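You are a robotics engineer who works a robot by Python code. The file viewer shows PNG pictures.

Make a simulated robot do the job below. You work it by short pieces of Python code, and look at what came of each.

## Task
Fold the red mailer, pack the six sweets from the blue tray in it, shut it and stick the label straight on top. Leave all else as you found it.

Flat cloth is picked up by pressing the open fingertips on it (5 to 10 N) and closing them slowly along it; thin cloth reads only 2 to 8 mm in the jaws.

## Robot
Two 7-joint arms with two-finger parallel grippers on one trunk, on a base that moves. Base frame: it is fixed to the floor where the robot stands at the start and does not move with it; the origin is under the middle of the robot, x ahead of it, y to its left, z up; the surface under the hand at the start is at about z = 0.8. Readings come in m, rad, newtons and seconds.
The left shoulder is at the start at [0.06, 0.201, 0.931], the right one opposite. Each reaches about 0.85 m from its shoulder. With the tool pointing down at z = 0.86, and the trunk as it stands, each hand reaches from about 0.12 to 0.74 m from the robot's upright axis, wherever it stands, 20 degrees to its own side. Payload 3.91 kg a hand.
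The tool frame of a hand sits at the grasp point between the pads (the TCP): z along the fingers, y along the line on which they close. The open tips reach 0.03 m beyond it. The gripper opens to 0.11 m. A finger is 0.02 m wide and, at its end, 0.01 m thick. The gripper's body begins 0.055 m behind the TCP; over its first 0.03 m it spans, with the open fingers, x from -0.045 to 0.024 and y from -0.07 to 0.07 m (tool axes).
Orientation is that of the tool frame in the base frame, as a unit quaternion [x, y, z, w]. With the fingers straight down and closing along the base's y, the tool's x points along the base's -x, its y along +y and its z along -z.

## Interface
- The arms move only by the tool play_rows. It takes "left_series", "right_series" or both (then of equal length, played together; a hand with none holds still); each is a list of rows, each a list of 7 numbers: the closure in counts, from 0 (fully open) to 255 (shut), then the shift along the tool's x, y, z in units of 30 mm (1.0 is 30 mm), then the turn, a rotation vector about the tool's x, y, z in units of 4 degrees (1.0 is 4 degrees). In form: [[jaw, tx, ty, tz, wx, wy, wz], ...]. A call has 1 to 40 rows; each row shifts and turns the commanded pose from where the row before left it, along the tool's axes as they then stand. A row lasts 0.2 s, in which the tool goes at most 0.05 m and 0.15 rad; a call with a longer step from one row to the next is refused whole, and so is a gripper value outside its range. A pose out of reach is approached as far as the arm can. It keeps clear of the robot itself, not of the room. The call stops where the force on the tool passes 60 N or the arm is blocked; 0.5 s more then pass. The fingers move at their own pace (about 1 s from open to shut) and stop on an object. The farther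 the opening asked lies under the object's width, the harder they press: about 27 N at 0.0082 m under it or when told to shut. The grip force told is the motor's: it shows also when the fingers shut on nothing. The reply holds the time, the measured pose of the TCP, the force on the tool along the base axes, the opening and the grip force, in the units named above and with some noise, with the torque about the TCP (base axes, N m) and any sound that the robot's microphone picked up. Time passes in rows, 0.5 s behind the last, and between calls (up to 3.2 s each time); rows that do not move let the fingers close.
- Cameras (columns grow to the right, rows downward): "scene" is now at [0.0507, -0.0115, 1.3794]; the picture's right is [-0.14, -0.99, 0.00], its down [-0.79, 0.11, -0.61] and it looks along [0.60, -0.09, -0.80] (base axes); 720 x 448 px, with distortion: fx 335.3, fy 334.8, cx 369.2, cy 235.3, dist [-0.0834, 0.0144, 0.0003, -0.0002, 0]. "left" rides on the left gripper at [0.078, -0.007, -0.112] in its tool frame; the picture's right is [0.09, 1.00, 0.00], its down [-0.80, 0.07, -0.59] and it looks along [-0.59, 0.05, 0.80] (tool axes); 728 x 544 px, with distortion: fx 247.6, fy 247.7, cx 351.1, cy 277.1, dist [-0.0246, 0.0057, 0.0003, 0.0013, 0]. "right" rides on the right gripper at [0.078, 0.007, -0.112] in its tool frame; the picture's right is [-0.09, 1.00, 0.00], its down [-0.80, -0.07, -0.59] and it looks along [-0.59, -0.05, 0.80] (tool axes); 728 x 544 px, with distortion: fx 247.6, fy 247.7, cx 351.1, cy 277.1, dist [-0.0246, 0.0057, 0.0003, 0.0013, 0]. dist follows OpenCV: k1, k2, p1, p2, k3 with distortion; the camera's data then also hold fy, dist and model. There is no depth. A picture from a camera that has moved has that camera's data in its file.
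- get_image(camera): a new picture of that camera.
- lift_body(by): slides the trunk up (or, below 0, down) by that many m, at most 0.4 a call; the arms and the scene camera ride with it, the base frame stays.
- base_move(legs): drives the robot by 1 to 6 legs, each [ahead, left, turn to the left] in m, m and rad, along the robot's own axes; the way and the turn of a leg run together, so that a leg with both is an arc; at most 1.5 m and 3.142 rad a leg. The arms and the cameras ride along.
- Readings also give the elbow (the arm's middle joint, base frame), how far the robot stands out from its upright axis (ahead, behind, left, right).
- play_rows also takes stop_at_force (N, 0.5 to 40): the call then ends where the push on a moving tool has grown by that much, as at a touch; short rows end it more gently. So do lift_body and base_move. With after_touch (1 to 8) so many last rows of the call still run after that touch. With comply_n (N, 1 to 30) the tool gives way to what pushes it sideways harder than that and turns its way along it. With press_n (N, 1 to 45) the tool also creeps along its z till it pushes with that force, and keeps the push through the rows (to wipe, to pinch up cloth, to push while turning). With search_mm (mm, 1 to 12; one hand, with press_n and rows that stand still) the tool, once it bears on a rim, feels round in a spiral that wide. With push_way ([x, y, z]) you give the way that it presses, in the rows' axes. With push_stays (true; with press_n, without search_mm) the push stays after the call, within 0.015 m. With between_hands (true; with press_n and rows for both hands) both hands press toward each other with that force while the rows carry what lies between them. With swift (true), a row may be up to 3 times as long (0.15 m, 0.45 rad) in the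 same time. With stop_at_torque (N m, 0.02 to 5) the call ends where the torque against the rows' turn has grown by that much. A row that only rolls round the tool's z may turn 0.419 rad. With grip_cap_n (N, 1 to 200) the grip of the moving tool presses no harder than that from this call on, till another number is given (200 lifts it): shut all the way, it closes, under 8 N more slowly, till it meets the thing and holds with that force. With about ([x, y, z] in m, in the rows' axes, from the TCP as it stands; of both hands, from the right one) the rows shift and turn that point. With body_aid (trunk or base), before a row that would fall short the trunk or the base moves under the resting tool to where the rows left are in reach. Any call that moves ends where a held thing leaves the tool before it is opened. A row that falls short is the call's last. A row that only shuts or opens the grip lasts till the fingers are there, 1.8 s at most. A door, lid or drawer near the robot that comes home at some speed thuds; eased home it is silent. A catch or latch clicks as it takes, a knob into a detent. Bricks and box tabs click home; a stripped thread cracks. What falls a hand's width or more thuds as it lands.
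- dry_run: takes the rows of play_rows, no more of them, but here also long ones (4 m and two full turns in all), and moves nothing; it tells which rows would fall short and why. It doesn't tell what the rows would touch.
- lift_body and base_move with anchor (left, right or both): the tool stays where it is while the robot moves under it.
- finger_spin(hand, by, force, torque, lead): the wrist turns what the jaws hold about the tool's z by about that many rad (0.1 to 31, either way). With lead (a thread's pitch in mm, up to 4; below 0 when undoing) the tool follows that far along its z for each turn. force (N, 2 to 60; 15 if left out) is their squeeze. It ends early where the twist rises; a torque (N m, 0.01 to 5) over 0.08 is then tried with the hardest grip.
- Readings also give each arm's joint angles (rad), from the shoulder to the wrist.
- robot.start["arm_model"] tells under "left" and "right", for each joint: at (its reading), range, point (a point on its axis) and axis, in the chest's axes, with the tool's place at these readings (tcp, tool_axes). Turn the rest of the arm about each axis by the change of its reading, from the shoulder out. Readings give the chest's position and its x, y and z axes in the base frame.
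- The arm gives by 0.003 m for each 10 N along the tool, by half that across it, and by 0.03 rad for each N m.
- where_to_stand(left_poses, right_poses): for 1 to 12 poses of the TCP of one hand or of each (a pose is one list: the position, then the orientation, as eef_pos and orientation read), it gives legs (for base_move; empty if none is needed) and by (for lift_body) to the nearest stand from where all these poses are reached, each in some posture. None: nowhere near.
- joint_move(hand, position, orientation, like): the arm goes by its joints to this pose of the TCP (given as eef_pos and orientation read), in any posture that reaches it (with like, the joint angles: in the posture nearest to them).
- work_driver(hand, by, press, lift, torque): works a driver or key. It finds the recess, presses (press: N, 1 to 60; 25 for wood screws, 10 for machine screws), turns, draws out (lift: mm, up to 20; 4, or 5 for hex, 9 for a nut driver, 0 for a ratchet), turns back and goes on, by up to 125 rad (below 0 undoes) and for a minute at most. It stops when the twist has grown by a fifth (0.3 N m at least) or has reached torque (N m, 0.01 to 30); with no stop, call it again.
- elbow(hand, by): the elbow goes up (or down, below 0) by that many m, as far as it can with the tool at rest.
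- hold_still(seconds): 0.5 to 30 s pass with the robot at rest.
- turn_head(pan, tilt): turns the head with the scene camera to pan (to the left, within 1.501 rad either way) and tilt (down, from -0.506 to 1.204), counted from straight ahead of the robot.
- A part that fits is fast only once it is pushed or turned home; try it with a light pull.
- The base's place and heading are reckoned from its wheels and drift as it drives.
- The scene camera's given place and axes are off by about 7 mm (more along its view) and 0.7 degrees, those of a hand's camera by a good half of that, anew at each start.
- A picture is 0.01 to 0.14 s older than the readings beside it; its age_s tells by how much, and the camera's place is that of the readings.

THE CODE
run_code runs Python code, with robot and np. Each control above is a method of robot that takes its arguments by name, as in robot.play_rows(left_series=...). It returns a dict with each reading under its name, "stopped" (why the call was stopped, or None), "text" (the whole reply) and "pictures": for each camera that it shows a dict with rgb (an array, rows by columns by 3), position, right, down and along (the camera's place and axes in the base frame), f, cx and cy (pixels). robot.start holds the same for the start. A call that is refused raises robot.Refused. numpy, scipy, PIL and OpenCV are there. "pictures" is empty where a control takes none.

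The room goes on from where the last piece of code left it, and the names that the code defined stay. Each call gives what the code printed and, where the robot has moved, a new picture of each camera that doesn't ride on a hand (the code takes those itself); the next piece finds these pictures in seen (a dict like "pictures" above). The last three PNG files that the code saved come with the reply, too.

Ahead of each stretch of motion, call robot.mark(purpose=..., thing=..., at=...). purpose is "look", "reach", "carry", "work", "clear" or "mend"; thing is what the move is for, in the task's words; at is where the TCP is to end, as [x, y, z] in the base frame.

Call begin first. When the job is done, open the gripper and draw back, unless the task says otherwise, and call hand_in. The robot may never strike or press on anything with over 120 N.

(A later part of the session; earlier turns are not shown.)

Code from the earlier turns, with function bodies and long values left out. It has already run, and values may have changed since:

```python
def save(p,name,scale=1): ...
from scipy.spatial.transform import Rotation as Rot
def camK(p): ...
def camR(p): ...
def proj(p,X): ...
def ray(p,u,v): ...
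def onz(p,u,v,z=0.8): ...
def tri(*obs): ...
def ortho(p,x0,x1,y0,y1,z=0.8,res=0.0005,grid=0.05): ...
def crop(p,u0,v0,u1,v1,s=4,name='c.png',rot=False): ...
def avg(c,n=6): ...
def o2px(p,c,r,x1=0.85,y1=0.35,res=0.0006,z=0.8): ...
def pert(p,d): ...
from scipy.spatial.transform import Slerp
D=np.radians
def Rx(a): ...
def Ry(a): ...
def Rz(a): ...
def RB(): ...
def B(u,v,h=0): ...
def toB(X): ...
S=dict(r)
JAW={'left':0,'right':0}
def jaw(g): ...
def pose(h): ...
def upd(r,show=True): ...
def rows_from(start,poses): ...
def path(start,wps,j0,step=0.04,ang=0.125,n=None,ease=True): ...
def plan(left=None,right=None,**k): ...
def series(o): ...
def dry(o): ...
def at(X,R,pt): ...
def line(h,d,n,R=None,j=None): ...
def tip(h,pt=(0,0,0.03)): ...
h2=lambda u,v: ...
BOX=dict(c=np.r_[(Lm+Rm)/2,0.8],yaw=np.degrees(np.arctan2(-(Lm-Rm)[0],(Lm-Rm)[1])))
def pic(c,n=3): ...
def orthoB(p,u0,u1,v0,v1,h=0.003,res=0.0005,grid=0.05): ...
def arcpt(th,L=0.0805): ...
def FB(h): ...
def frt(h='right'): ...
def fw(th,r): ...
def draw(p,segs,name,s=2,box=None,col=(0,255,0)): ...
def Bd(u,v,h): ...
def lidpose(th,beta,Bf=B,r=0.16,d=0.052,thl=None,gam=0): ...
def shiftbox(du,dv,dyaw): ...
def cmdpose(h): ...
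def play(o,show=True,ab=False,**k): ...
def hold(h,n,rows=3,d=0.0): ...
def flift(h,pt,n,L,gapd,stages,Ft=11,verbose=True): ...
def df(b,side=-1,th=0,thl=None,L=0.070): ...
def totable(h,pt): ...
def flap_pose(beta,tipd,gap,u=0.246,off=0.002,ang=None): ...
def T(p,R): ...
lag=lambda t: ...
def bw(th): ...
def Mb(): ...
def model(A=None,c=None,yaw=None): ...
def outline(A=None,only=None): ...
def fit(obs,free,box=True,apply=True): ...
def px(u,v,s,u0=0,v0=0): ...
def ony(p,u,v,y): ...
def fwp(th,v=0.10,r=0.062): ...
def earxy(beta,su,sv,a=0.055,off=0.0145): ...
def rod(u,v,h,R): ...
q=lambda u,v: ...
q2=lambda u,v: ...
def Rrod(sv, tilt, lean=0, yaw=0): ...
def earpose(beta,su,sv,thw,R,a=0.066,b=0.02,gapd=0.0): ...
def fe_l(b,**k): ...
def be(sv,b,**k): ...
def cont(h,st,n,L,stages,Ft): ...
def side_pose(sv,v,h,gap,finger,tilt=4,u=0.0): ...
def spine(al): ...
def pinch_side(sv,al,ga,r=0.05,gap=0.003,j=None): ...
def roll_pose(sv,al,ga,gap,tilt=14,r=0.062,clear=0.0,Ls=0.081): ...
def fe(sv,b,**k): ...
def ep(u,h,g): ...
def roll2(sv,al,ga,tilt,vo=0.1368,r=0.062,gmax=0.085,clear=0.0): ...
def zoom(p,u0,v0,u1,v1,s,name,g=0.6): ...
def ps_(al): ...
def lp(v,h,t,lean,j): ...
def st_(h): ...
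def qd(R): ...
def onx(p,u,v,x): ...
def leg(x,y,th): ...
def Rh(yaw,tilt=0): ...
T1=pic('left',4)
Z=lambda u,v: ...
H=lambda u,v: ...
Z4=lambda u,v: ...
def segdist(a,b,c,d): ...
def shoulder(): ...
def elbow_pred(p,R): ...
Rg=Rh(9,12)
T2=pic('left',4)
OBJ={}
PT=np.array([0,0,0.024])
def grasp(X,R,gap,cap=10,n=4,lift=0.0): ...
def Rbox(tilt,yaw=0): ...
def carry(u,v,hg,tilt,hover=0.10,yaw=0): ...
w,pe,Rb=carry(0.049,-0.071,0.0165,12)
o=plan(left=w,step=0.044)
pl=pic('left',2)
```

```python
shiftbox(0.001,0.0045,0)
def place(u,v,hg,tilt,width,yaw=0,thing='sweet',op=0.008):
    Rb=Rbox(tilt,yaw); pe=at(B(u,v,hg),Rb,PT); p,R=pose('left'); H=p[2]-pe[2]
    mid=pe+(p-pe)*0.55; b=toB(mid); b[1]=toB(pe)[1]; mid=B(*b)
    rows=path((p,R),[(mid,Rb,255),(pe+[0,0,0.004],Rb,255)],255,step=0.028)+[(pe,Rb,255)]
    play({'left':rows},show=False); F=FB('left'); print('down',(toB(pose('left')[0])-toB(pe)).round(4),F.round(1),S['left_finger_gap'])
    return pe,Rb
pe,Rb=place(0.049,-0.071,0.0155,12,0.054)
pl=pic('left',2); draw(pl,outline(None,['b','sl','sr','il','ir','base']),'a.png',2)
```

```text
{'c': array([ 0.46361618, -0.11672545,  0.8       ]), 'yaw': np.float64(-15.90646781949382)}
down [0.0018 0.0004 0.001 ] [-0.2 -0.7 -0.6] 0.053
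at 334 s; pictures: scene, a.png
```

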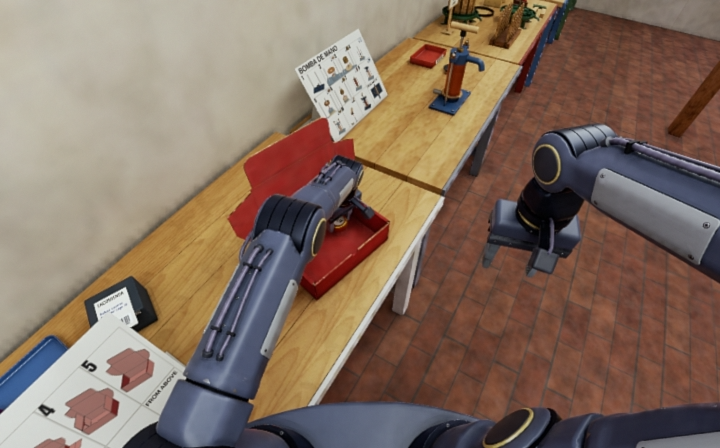

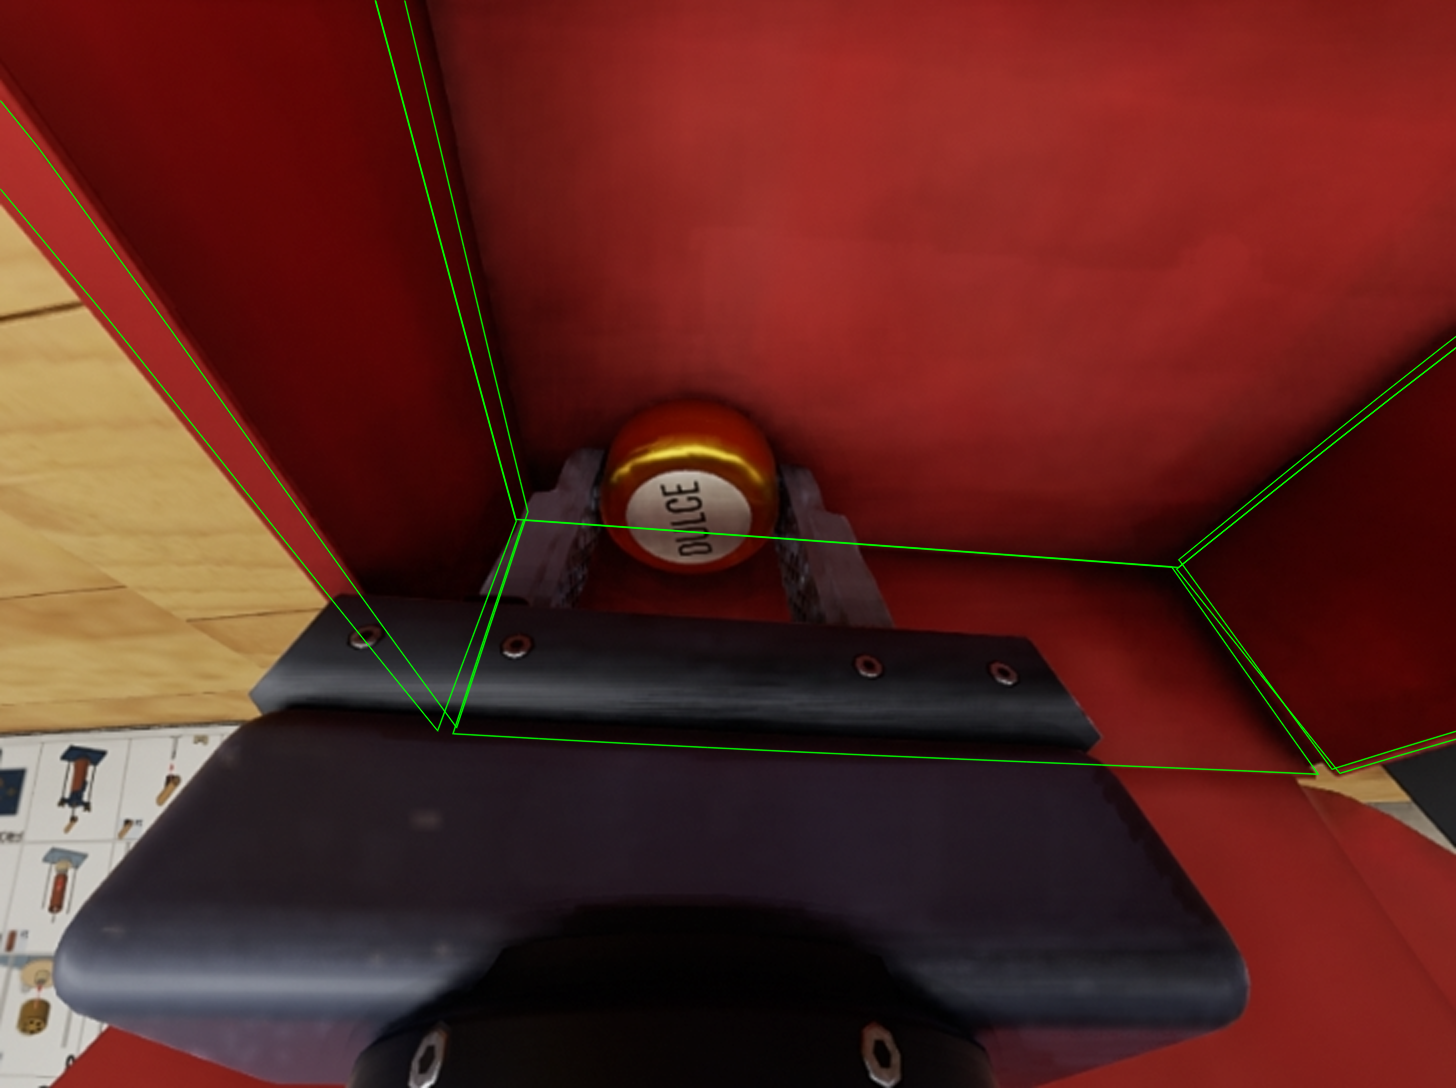

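```python
def release(width,dz=0.002,op=0.009):
    p,R=pose('left'); j=jaw(width+op)
    return [(p-[0,0,dz],R,255),(p-[0,0,dz],R,j),(p-[0,0,dz],R,j)]
def back(start,j,X,R,gap,tilt0,hover=0.07):
    p,Rb=start; pe=at(np.array(X),R,PT); sl=Slerp([0,1],Rot.from_matrix(np.array([Rb,R]))); Q=lambda s:sl(s).as_matrix(); jg=jaw(gap)
    top=p+[0,0,0.10]-RB()[:,0]*0.10*np.tan(D(tilt0))*0.6
    w=[(p+(top-p)*0.45,Rb,j),(top,Rb,j),(np.array([0.3*top[0]+0.36,0.45*top[1]+0.09,1.04]),Q(0.2),jg),(np.array([0.665,0.255,1.085]),Q(0.55),jg),(np.array([0.5*pe[0]+0.375,0.55*pe[1]+0.165,1.0]),Q(0.88),jg),(pe-R[:,2]*hover,R,jg),(pe-R[:,2]*hover*0.4,R,jg),(pe,R,jg)]
    return path(start,w,j,step=0.044),pe
def fetch(prev,width,tilt0,X,R,gap,thing,cap=10,dz=0.002,op=0.009,shut=True):
    rel=release(width,dz,op); rows,pe=back(rel[-1][:2],rel[-1][2],X,R,gap,tilt0)
    robot.mark(purpose='clear',thing=prev,at=list(rel[-1][0]+[0,0,0.1]))
    play({'left':rel},show=False); print('set',FB('left').round(1),S['left_finger_gap'])
    robot.mark(purpose='reach',thing=thing,at=list(pe))
    rows,pe=back(pose('left'),rel[-1][2],X,R,gap,tilt0)
    play({'left':rows+([(pe,R,255)] if shut else [])},grip_cap_n=cap,show=False)
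    print('grasp',(pose('left')[0]-pe).round(4),S['left_finger_gap'],S['left_grip_force'],S['left_contact_force'],S['left_elbow'],elbow_pred(*pose('left')))
Rp=Rh(8,12); Xp=[0.850,0.622,0.8175]
rel=release(0.054); rows,pe_=back(rel[-1][:2],rel[-1][2],Xp,Rp,0.072,12)
print(len(rows)); print(np.array([x[0] for x in rows]).round(3)); dry({'left':rel+rows})
```

```text
31
[[ 0.487 -0.197  0.852]
 [ 0.483 -0.196  0.881]
 [ 0.477 -0.195  0.922]
 [ 0.476 -0.19   0.951]
 [ 0.479 -0.167  0.975]
 [ 0.482 -0.131  0.995]
 [ 0.488 -0.088  1.013]
 [ 0.494 -0.043  1.027]
 [ 0.501 -0.003  1.038]
 [ 0.511  0.03   1.047]
 [ 0.527  0.063  1.056]
 [ 0.548  0.096  1.064]
 [ 0.571  0.128  1.071]
 [ 0.597  0.16   1.077]
 [ 0.622  0.192  1.081]
 [ 0.646  0.225  1.084]
 [ 0.666  0.257  1.085]
 [ 0.686  0.29   1.082]
 [ 0.705  0.324  1.076]
 [ 0.725  0.358  1.066]
 [ 0.744  0.392  1.054]
 [ 0.761  0.425  1.04 ]
 [ 0.777  0.458  1.024]
 [ 0.791  0.49   1.008]
 [ 0.803  0.523  0.992]
 [ 0.812  0.561  0.971]
 [ 0.82   0.596  0.947]
 [ 0.828  0.617  0.919]
 [ 0.836  0.62   0.884]
 [ 0.842  0.621  0.854]
 [ 0.845  0.621  0.841]]
every row is in reach
at 334 s; pictures: scene
```

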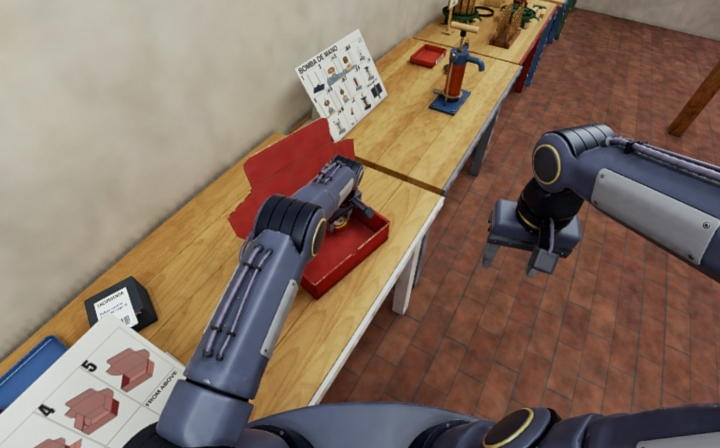

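```python
fetch('gold sweet tin',0.054,12,Xp,Rp,0.072,'purple sweet tin')
T3=pic('left',3); save(T3,'a.png',2); zoom(T3,440,200,728,400,4,'b.png',0.7)
```

```text
set [ 0.3 -0.   0.8] 0.0631
grasp [-0.0018 -0.0006 -0.0039] 0.053 7.9 [-0.3, 0.1, 0.7] [0.6114, 0.4757, 1.2418] (np.float64(0.5469841015089099), array([0.59228046, 0.53332223, 1.25360611]), np.float64(0.12023972590182928))
at 345 s; pictures: scene, a.png, b.png
```

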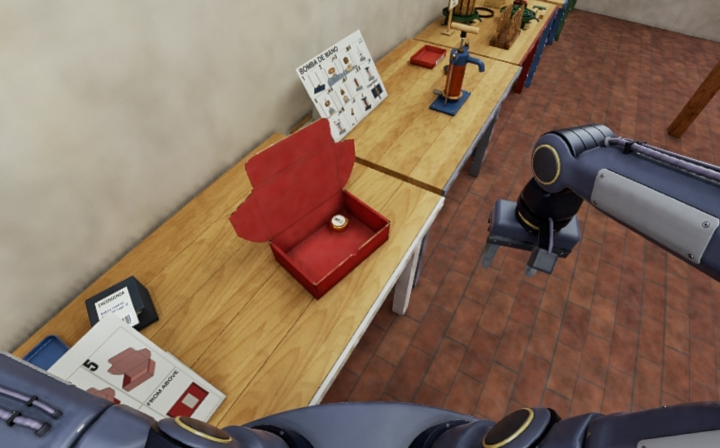

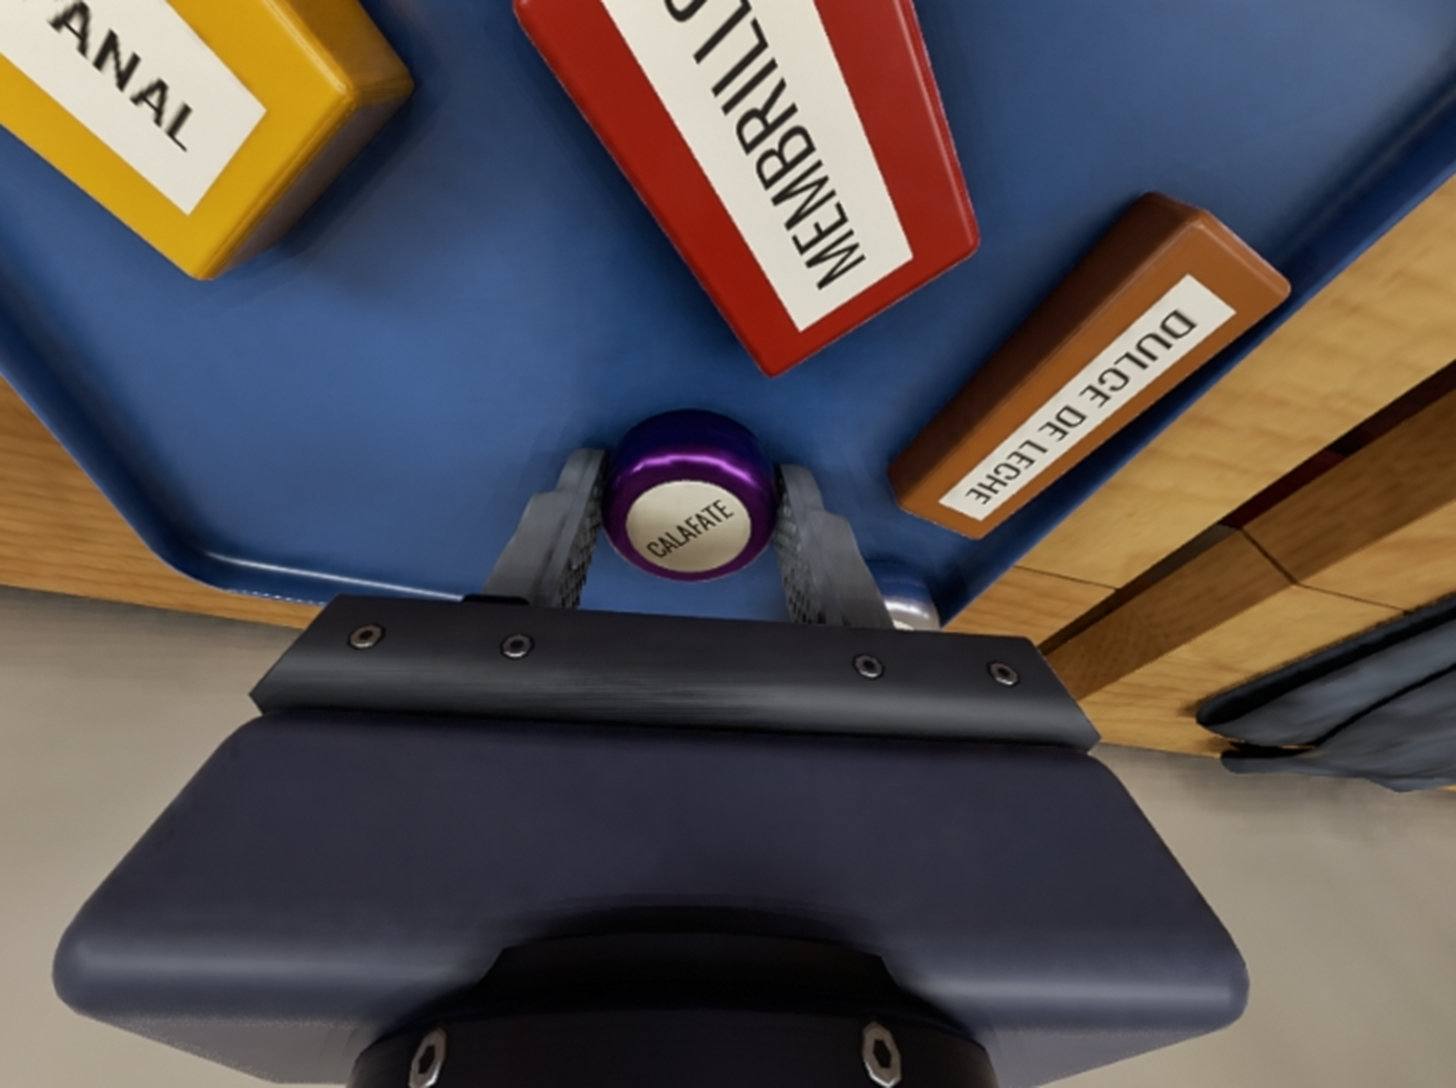

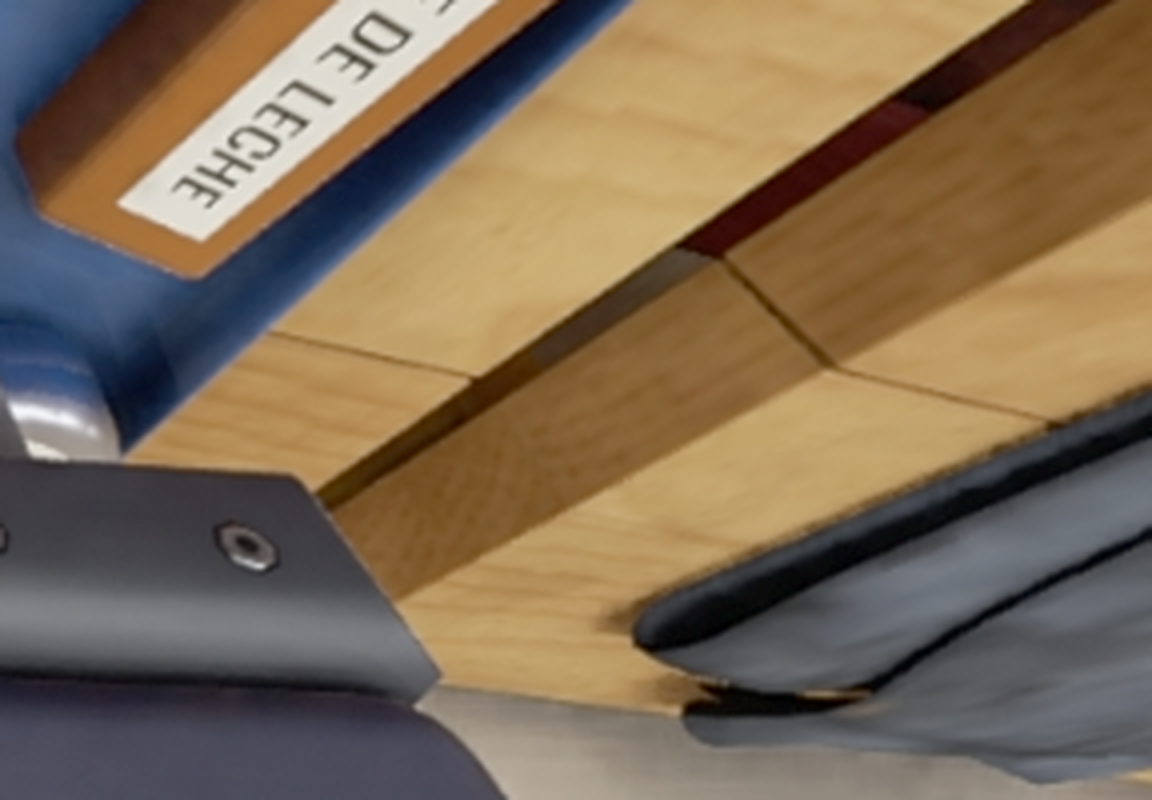

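```python
def plane(p,a,b):
    n=np.cross(ray(p,*a),ray(p,*b)); n/=np.linalg.norm(n); return n,n@p['position']
def line2(P1,P2,x):
    A=np.array([P1[0],P2[0],[1,0,0]]); return np.linalg.solve(A,[P1[1],P2[1],x])
print('right rim',line2(plane(T1,Z4(101,170),Z4(38,700)),plane(T3,Z(0,375),Z(150,545)),0.88))
print('left rim',line2(plane(T1,Z4(1085,520),Z4(818,872)),plane(T3,Z(1456,175),Z(1020,565)),0.85))
for nm,a,b in [('blab1',(756,777),(940,502)),('blab2',(790,798),(980,520)),('blab3',(950,625),(1236,311)),('blab4',(912,602),(1189,274)),('rlab1',(668,640),(801,331)),('rlab2',(740,594),(913,258)),('ylab1',(312,568),(190,214)),('ylab2',(395,521),(265,108))]:
    X,res=tri((T1,*Z4(*a)),(T3,*Z(*b))); print(nm,X.round(4),res)
def deliver(u,v,tilt,thing,yaw=0,hg=None):
    p,R=pose('left'); hg=(p+R@PT)[2]-0.8-0.0012 if hg is None else hg
    w,pe,Rb=carry(u,v,hg,tilt,yaw=yaw,hover=0.095)
    robot.mark(purpose='carry',thing=thing,at=list(pe))
    r=play(plan(left=w,step=0.045),show=False)
    if r['stopped'] or S['left_finger_gap']<0.02: print('!!',r['stopped'],S['left_finger_gap']); return
    P=pic('left',1); draw(P,outline(None,['b','f','sl','sr','il','ir','base']),'a.png',1)
    place(u,v,hg,tilt,0,yaw=yaw)
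deliver(0.049,0.001,12,'purple sweet tin')
pl=pic('left',2); save(pl,'b.png',1.5)
```

```text
right rim [0.88       0.43537106 0.81429516]
left rim [0.85       0.73517789 0.82211004]
blab1 [0.8221 0.685  0.8315] [array([ 0.8, -0. ]), array([-2. , -0.1])]
blab2 [0.8279 0.7029 0.8282] [array([ 0.6, -0.1]), array([-1.4,  0.1])]
blab3 [0.7636 0.7171 0.8279] [array([-0.2,  0.7]), array([ 1.2, -2.3])]
blab4 [0.76   0.7001 0.8295] [array([-0.1,  0.8]), array([ 0.8, -2.9])]
rlab1 [0.7891 0.6345 0.8256] [array([0.1, 0.7]), array([-0.3, -2.2])]
rlab2 [0.7764 0.6611 0.8009] [array([-0.2,  0.3]), array([ 0.7, -1. ])]
ylab1 [0.7934 0.5174 0.8275] [array([-0.1,  0.7]), array([-0.9, -2.7])]
ylab2 [0.7745 0.5378 0.8281] [array([-0.1,  0.2]), array([-0.2, -1. ])]
down [0.     0.0016 0.0015] [-0.2  0.6 -0.1] 0.053
at 353 s; pictures: scene, a.png, b.png
```

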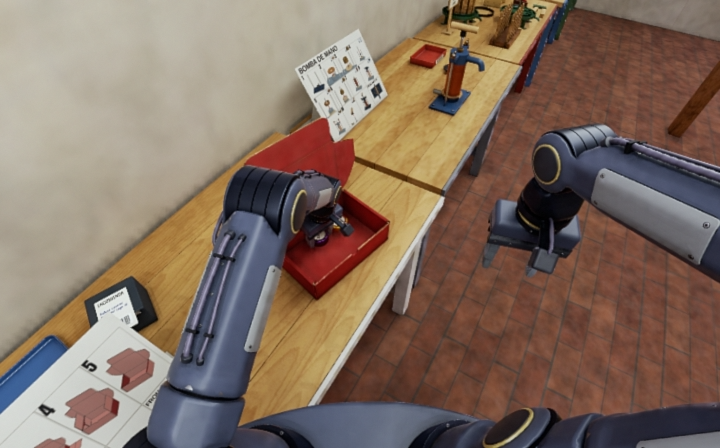

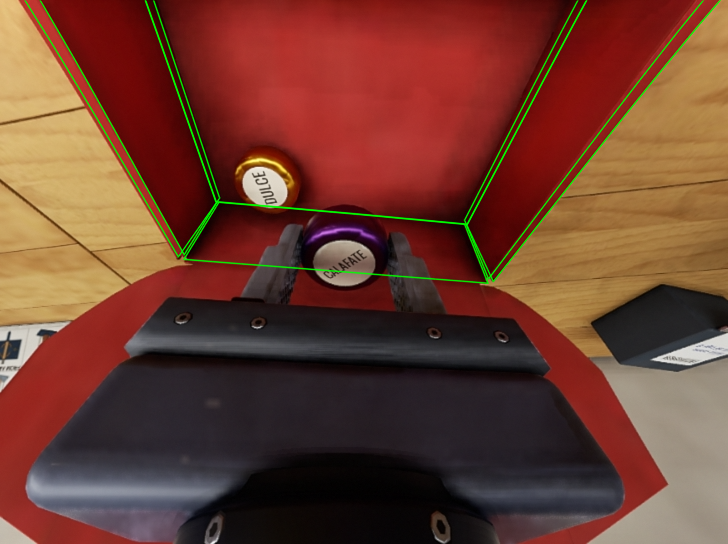

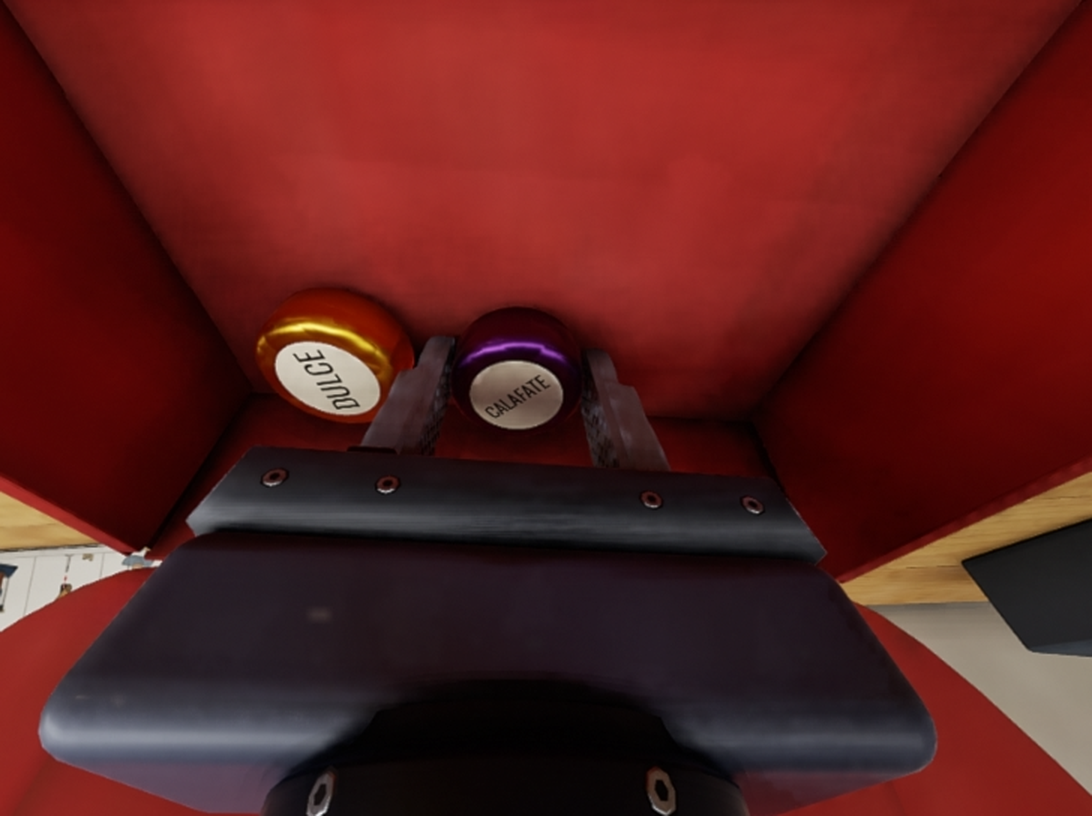

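```python
def goback(prev,width,tilt0,X,R,gap,thing,hover=0.05,dz=0.002,op=0.009):
    rel=release(width,dz,op)
    robot.mark(purpose='clear',thing=prev,at=list(rel[-1][0]+[0,0,0.1]))
    play({'left':rel},show=False); print('set',FB('left').round(1),S['left_finger_gap'])
    p,Rb=pose('left'); j=rel[-1][2]; pe=at(np.array(X),R,PT); sl=Slerp([0,1],Rot.from_matrix(np.array([Rb,R]))); Q=lambda s:sl(s).as_matrix(); jg=jaw(gap)
    top=p+[0,0,0.10]-RB()[:,0]*0.10*np.tan(D(tilt0))*0.6
    w=[(p+(top-p)*0.45,Rb,j),(top,Rb,j),(np.array([0.3*top[0]+0.36,0.45*top[1]+0.09,1.04]),Q(0.2),jg),(np.array([0.665,0.255,1.085]),Q(0.55),jg),(np.array([0.5*pe[0]+0.375,0.55*pe[1]+0.165,1.0]),Q(0.88),jg),(pe-R[:,2]*(hover+0.03),R,jg),(pe-R[:,2]*hover,R,jg)]
    o={'left':path((p,Rb),w,j,step=0.044)}
    d=robot.dry_run(**series(o))['text']; print(d)
    if 'every row' not in d: return
    robot.mark(purpose='reach',thing=thing,at=list(pe))
    play(o,show=False); print('hover',(pose('left')[0]-w[-1][0]).round(4),S['left_elbow'],elbow_pred(*pose('left')))
Rn=Rh(4,16); Xn=[0.895,0.692,0.817]
goback('purple sweet tin',0.054,12,Xn,Rn,0.08,'silver sweet tin',hover=0.055)
T4=pic('left',4); save(T4,'a.png',2); zoom(T4,270,170,450,300,7,'b.png',0.7)
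```

```text
set [ 0.3 -0.4  0.8] 0.0625
every row is in reach
hover [-0.0022 -0.0002 -0.0004] [0.6025, 0.5153, 1.2426] (np.float64(0.5807884847167354), array([0.57889152, 0.56408879, 1.25332167]), np.float64(0.13726974850666923))
at 361 s; pictures: scene, a.png, b.png
```

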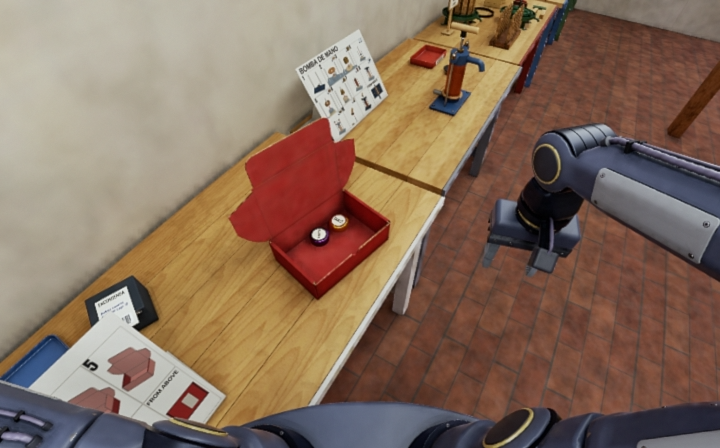

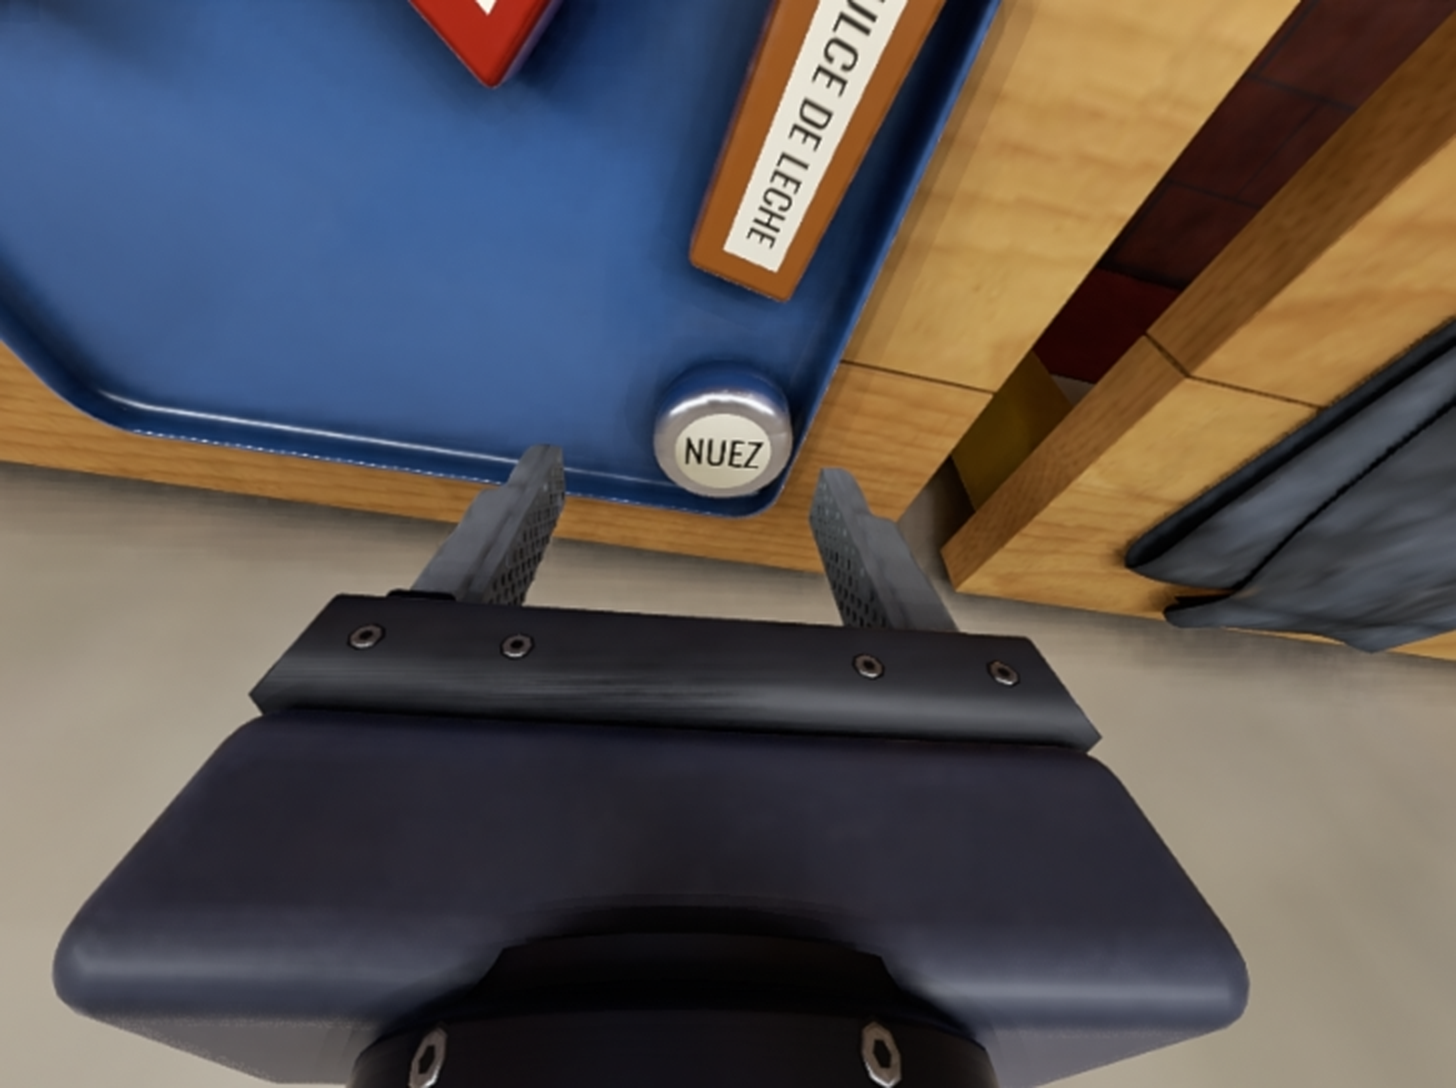

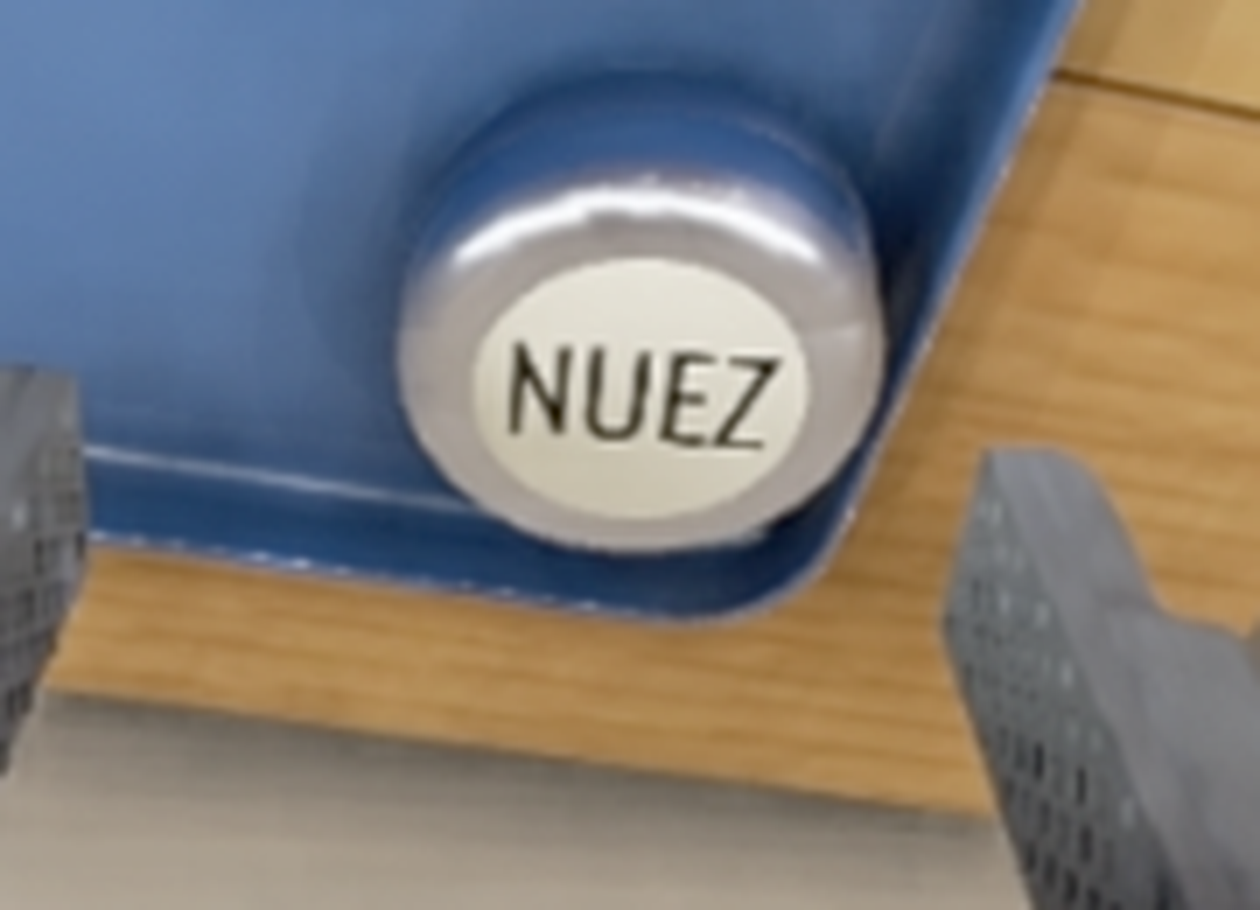

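```python
P4=plane(T4,Z(1003,0),Z(812,420))
for nm,P in (('T1',plane(T1,Z4(1085,520),Z4(818,872))),('T2',plane(T2,Z(1456,205),Z(1137,476))),('T3',plane(T3,Z(1456,175),Z(1020,565)))):
    print(nm,line2(P4,P,0.85).round(4),line2(P4,P,0.895).round(4))
print(tri((T4,*px(641,388,7,270,170)),(T2,*Z(1030,532)),(T1,*Z4(690,946))))
print('blab',tri((T4,*Z(724,249)),(T2,*Z(1123,402)),(T3,*Z(940,502))),tri((T4,*Z(778,272)),(T2,*Z(1147,417)),(T3,*Z(980,520))))
print('seam',tri((T4,*Z(992,390)),(T3,*Z(1116,589)),(T2,*Z(1208,497))))
for z in (0.82,0.825): 
    a,b=onz(T4,*px(398,360,7,270,170),z),onz(T4,*px(885,350,7,270,170),z); print(z,a.round(4),b.round(4),np.linalg.norm(a-b))
print(onz(T4,*px(400,585,7,270,170),0.819))
```

```text
T1 [0.85   0.7388 0.8175] [0.895  0.7364 0.8186]
T2 [0.85   0.7396 0.8154] [0.895  0.7369 0.8172]
T3 [0.85   0.7379 0.8198] [0.895  0.7354 0.8211]
(array([0.89768109, 0.70341415, 0.82687426]), [array([-0.5, -1.2]), array([-0.7,  0.3]), array([0.6, 0.4])])
blab (array([0.82664736, 0.69087445, 0.82413894]), [array([ 0.3, -1. ]), array([0.4, 1.3]), array([-1.1, -1.1])]) (array([0.83049709, 0.70774418, 0.8230908 ]), [array([-0.1, -1.3]), array([-0.2,  1.8]), array([-0.1, -1.4])])
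seam (array([0.86939637, 0.81078633, 0.79993612]), [array([-0.3, -0.6]), array([ 0.5, -0.7]), array([-0.2,  1. ])])
0.82 [0.9054 0.6761 0.82  ] [0.8941 0.7319 0.82  ] 0.056944238097975254
0.825 [0.9012 0.6763 0.825 ] [0.8902 0.7303 0.825 ] 0.055171836174058554
[0.94514982 0.67933226 0.819     ]
at 361 s; pictures: none, as the robot has not moved
```

```python
Rn=Rh(2,15); TPc=np.array([0,0,0.03])
A_=(at([0.902,0.695,0.8222],Rn,TPc),Rn,jaw(0.08))
robot.mark(purpose='reach',thing='silver sweet tin',at=list(A_[0]))
play(plan(left=[A_],step=0.02),show=False); print((pose('left')[0]-A_[0]).round(4),S['left_contact_force'])
P=pic('left',2); zoom(P,270,180,450,310,6,'a.png',0.7)
e=A_[0]-pose('left')[0]; dz=0.0012 if S['left_contact_force'][2]>1.8 else 0
rows=[(at([0.902,y,0.8222+dz],Rn,TPc),Rn,jaw(g)) for y,g in ((0.692,0.08),(0.687,0.076),(0.681,0.072))]
robot.mark(purpose='work',thing='silver sweet tin',at=list(rows[-1][0]))
play({'left':rows},show=False); print((pose('left')[0]-rows[-1][0]).round(4),S['left_contact_force'],S['left_finger_gap'])
P=pic('left',2); zoom(P,270,180,450,310,6,'b.png',0.7); print(onz(P,*px(0,0,1),0.82))
```

```text
[-0.0001 -0.     -0.0006] [-0.2, 0.2, 0.4]
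[ 0.0005 -0.0008  0.0003] [-0.2, 0.8, 0.3] 0.0717
[0.81303323 0.55534153 0.82      ]
at 363 s; pictures: scene, a.png, b.png
```

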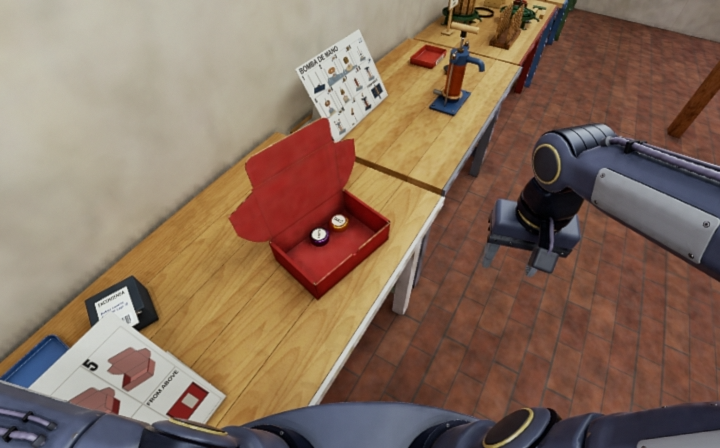

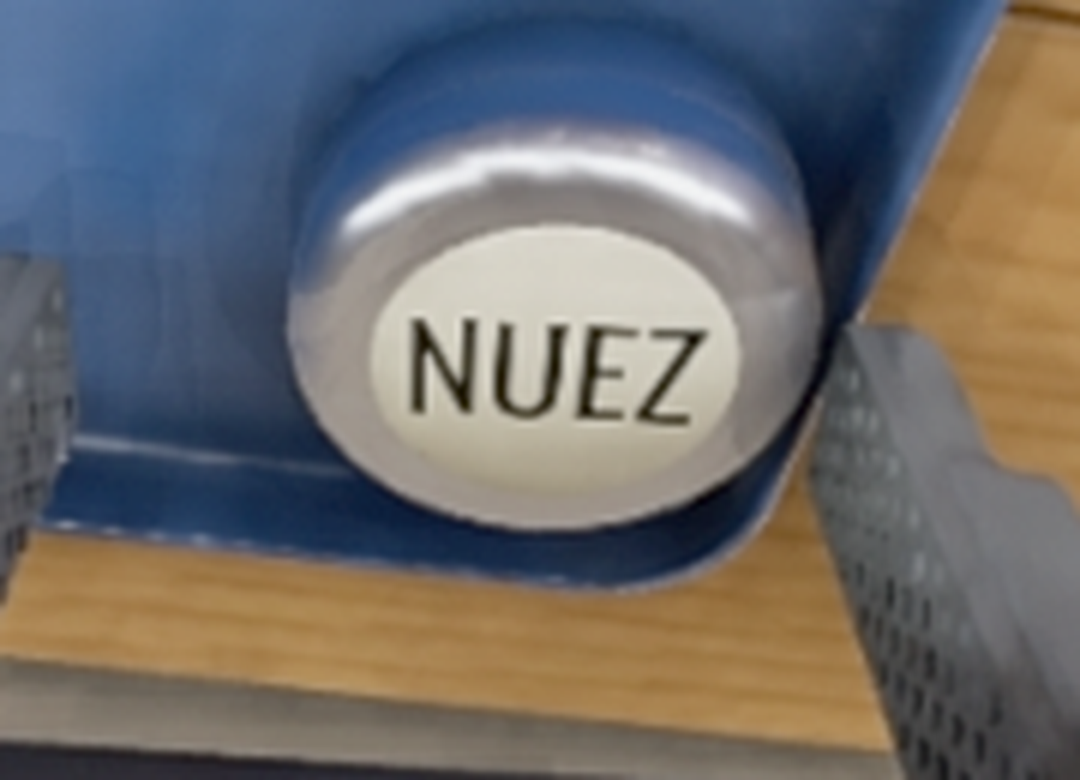

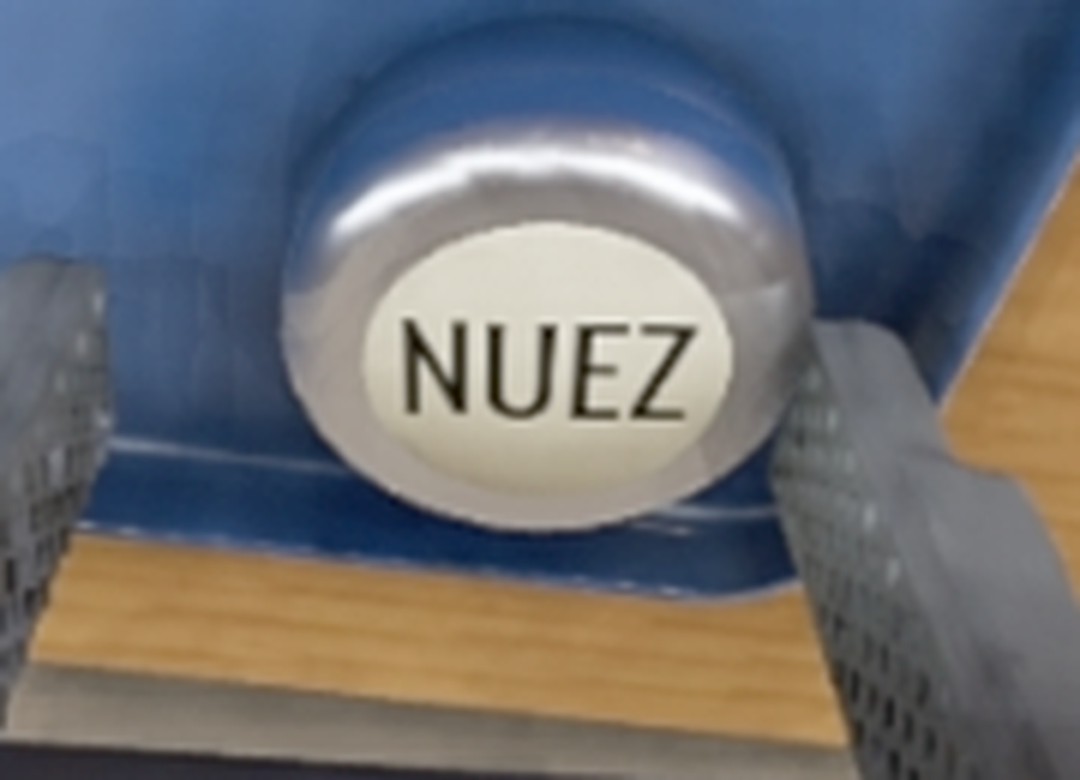

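```python
c=onz(P,*px(548,358,6,270,180),0.827); print(c)
rows=[(at([0.8995,0.6825,0.8245],Rn,PT),Rn,jaw(0.072)),(at([0.8975,0.6835,0.8205],Rn,PT),Rn,jaw(0.068)),(at([0.897,0.686,0.8185],Rn,PT),Rn,jaw(0.063))]
rows+=[(rows[-1][0],Rn,255)]
robot.mark(purpose='reach',thing='silver sweet tin',at=list(rows[-1][0]))
play({'left':rows},show=False,grip_cap_n=10); print((pose('left')[0]-rows[-1][0]).round(4),S['left_contact_force'],S['left_finger_gap'],S['left_grip_force'])
if 0.048<S['left_finger_gap']<0.058:
    deliver(0.049,0.073,15,'silver sweet tin')
pl=pic('left',2); save(pl,'b.png',1.5)
```

```text
[0.89706019 0.69183664 0.827     ]
[ 0.      0.0012 -0.0002] [-0.1, -0.2, 0.6] 0.0527 6.8
down [ 0.0001 -0.      0.0024] [-0.4  0.8 -1. ] 0.052
at 374 s; pictures: scene, a.png, b.png
```

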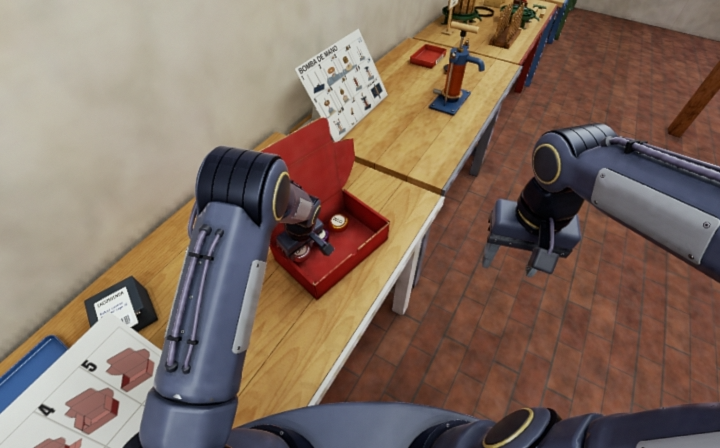

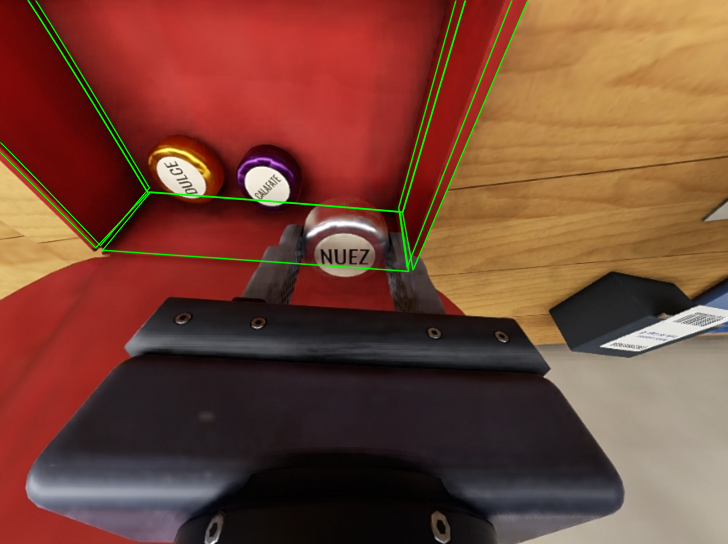

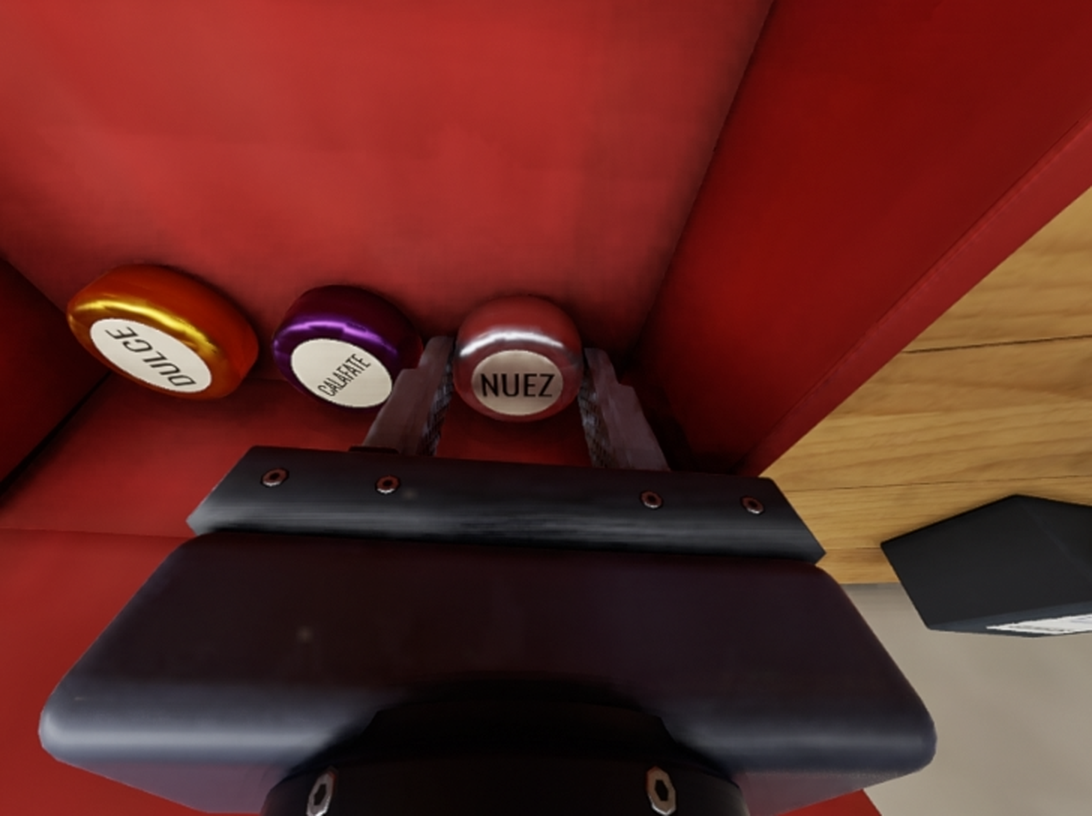

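```python
Rw=Rh(79,0); Xw=[0.7955,0.705,0.8165]
goback('silver sweet tin',0.053,15,Xw,Rw,0.102,'brown sweet bar',hover=0.05,dz=0.003)
T5=pic('left',3)
def mk(p,pts,name,s=2,extra=[]):
    draw(p,[list(np.r_[P,P[:1]]) for P in pts]+extra,name,s)
mk(T5,[OBJ['brown']+[0.002,0.0025,0],OBJ['red'],OBJ['yellow']],'a.png')
```

```text
set [-0.4  0.2 -0.3] 0.0619
every row is in reach
hover [ 0.0015  0.0008 -0.0038] [0.6098, 0.503, 1.2308] (np.float64(0.5761382935533133), array([0.56963327, 0.57431208, 1.25936323]), np.float64(0.13314287927294724))
at 381 s; pictures: scene, a.png
```

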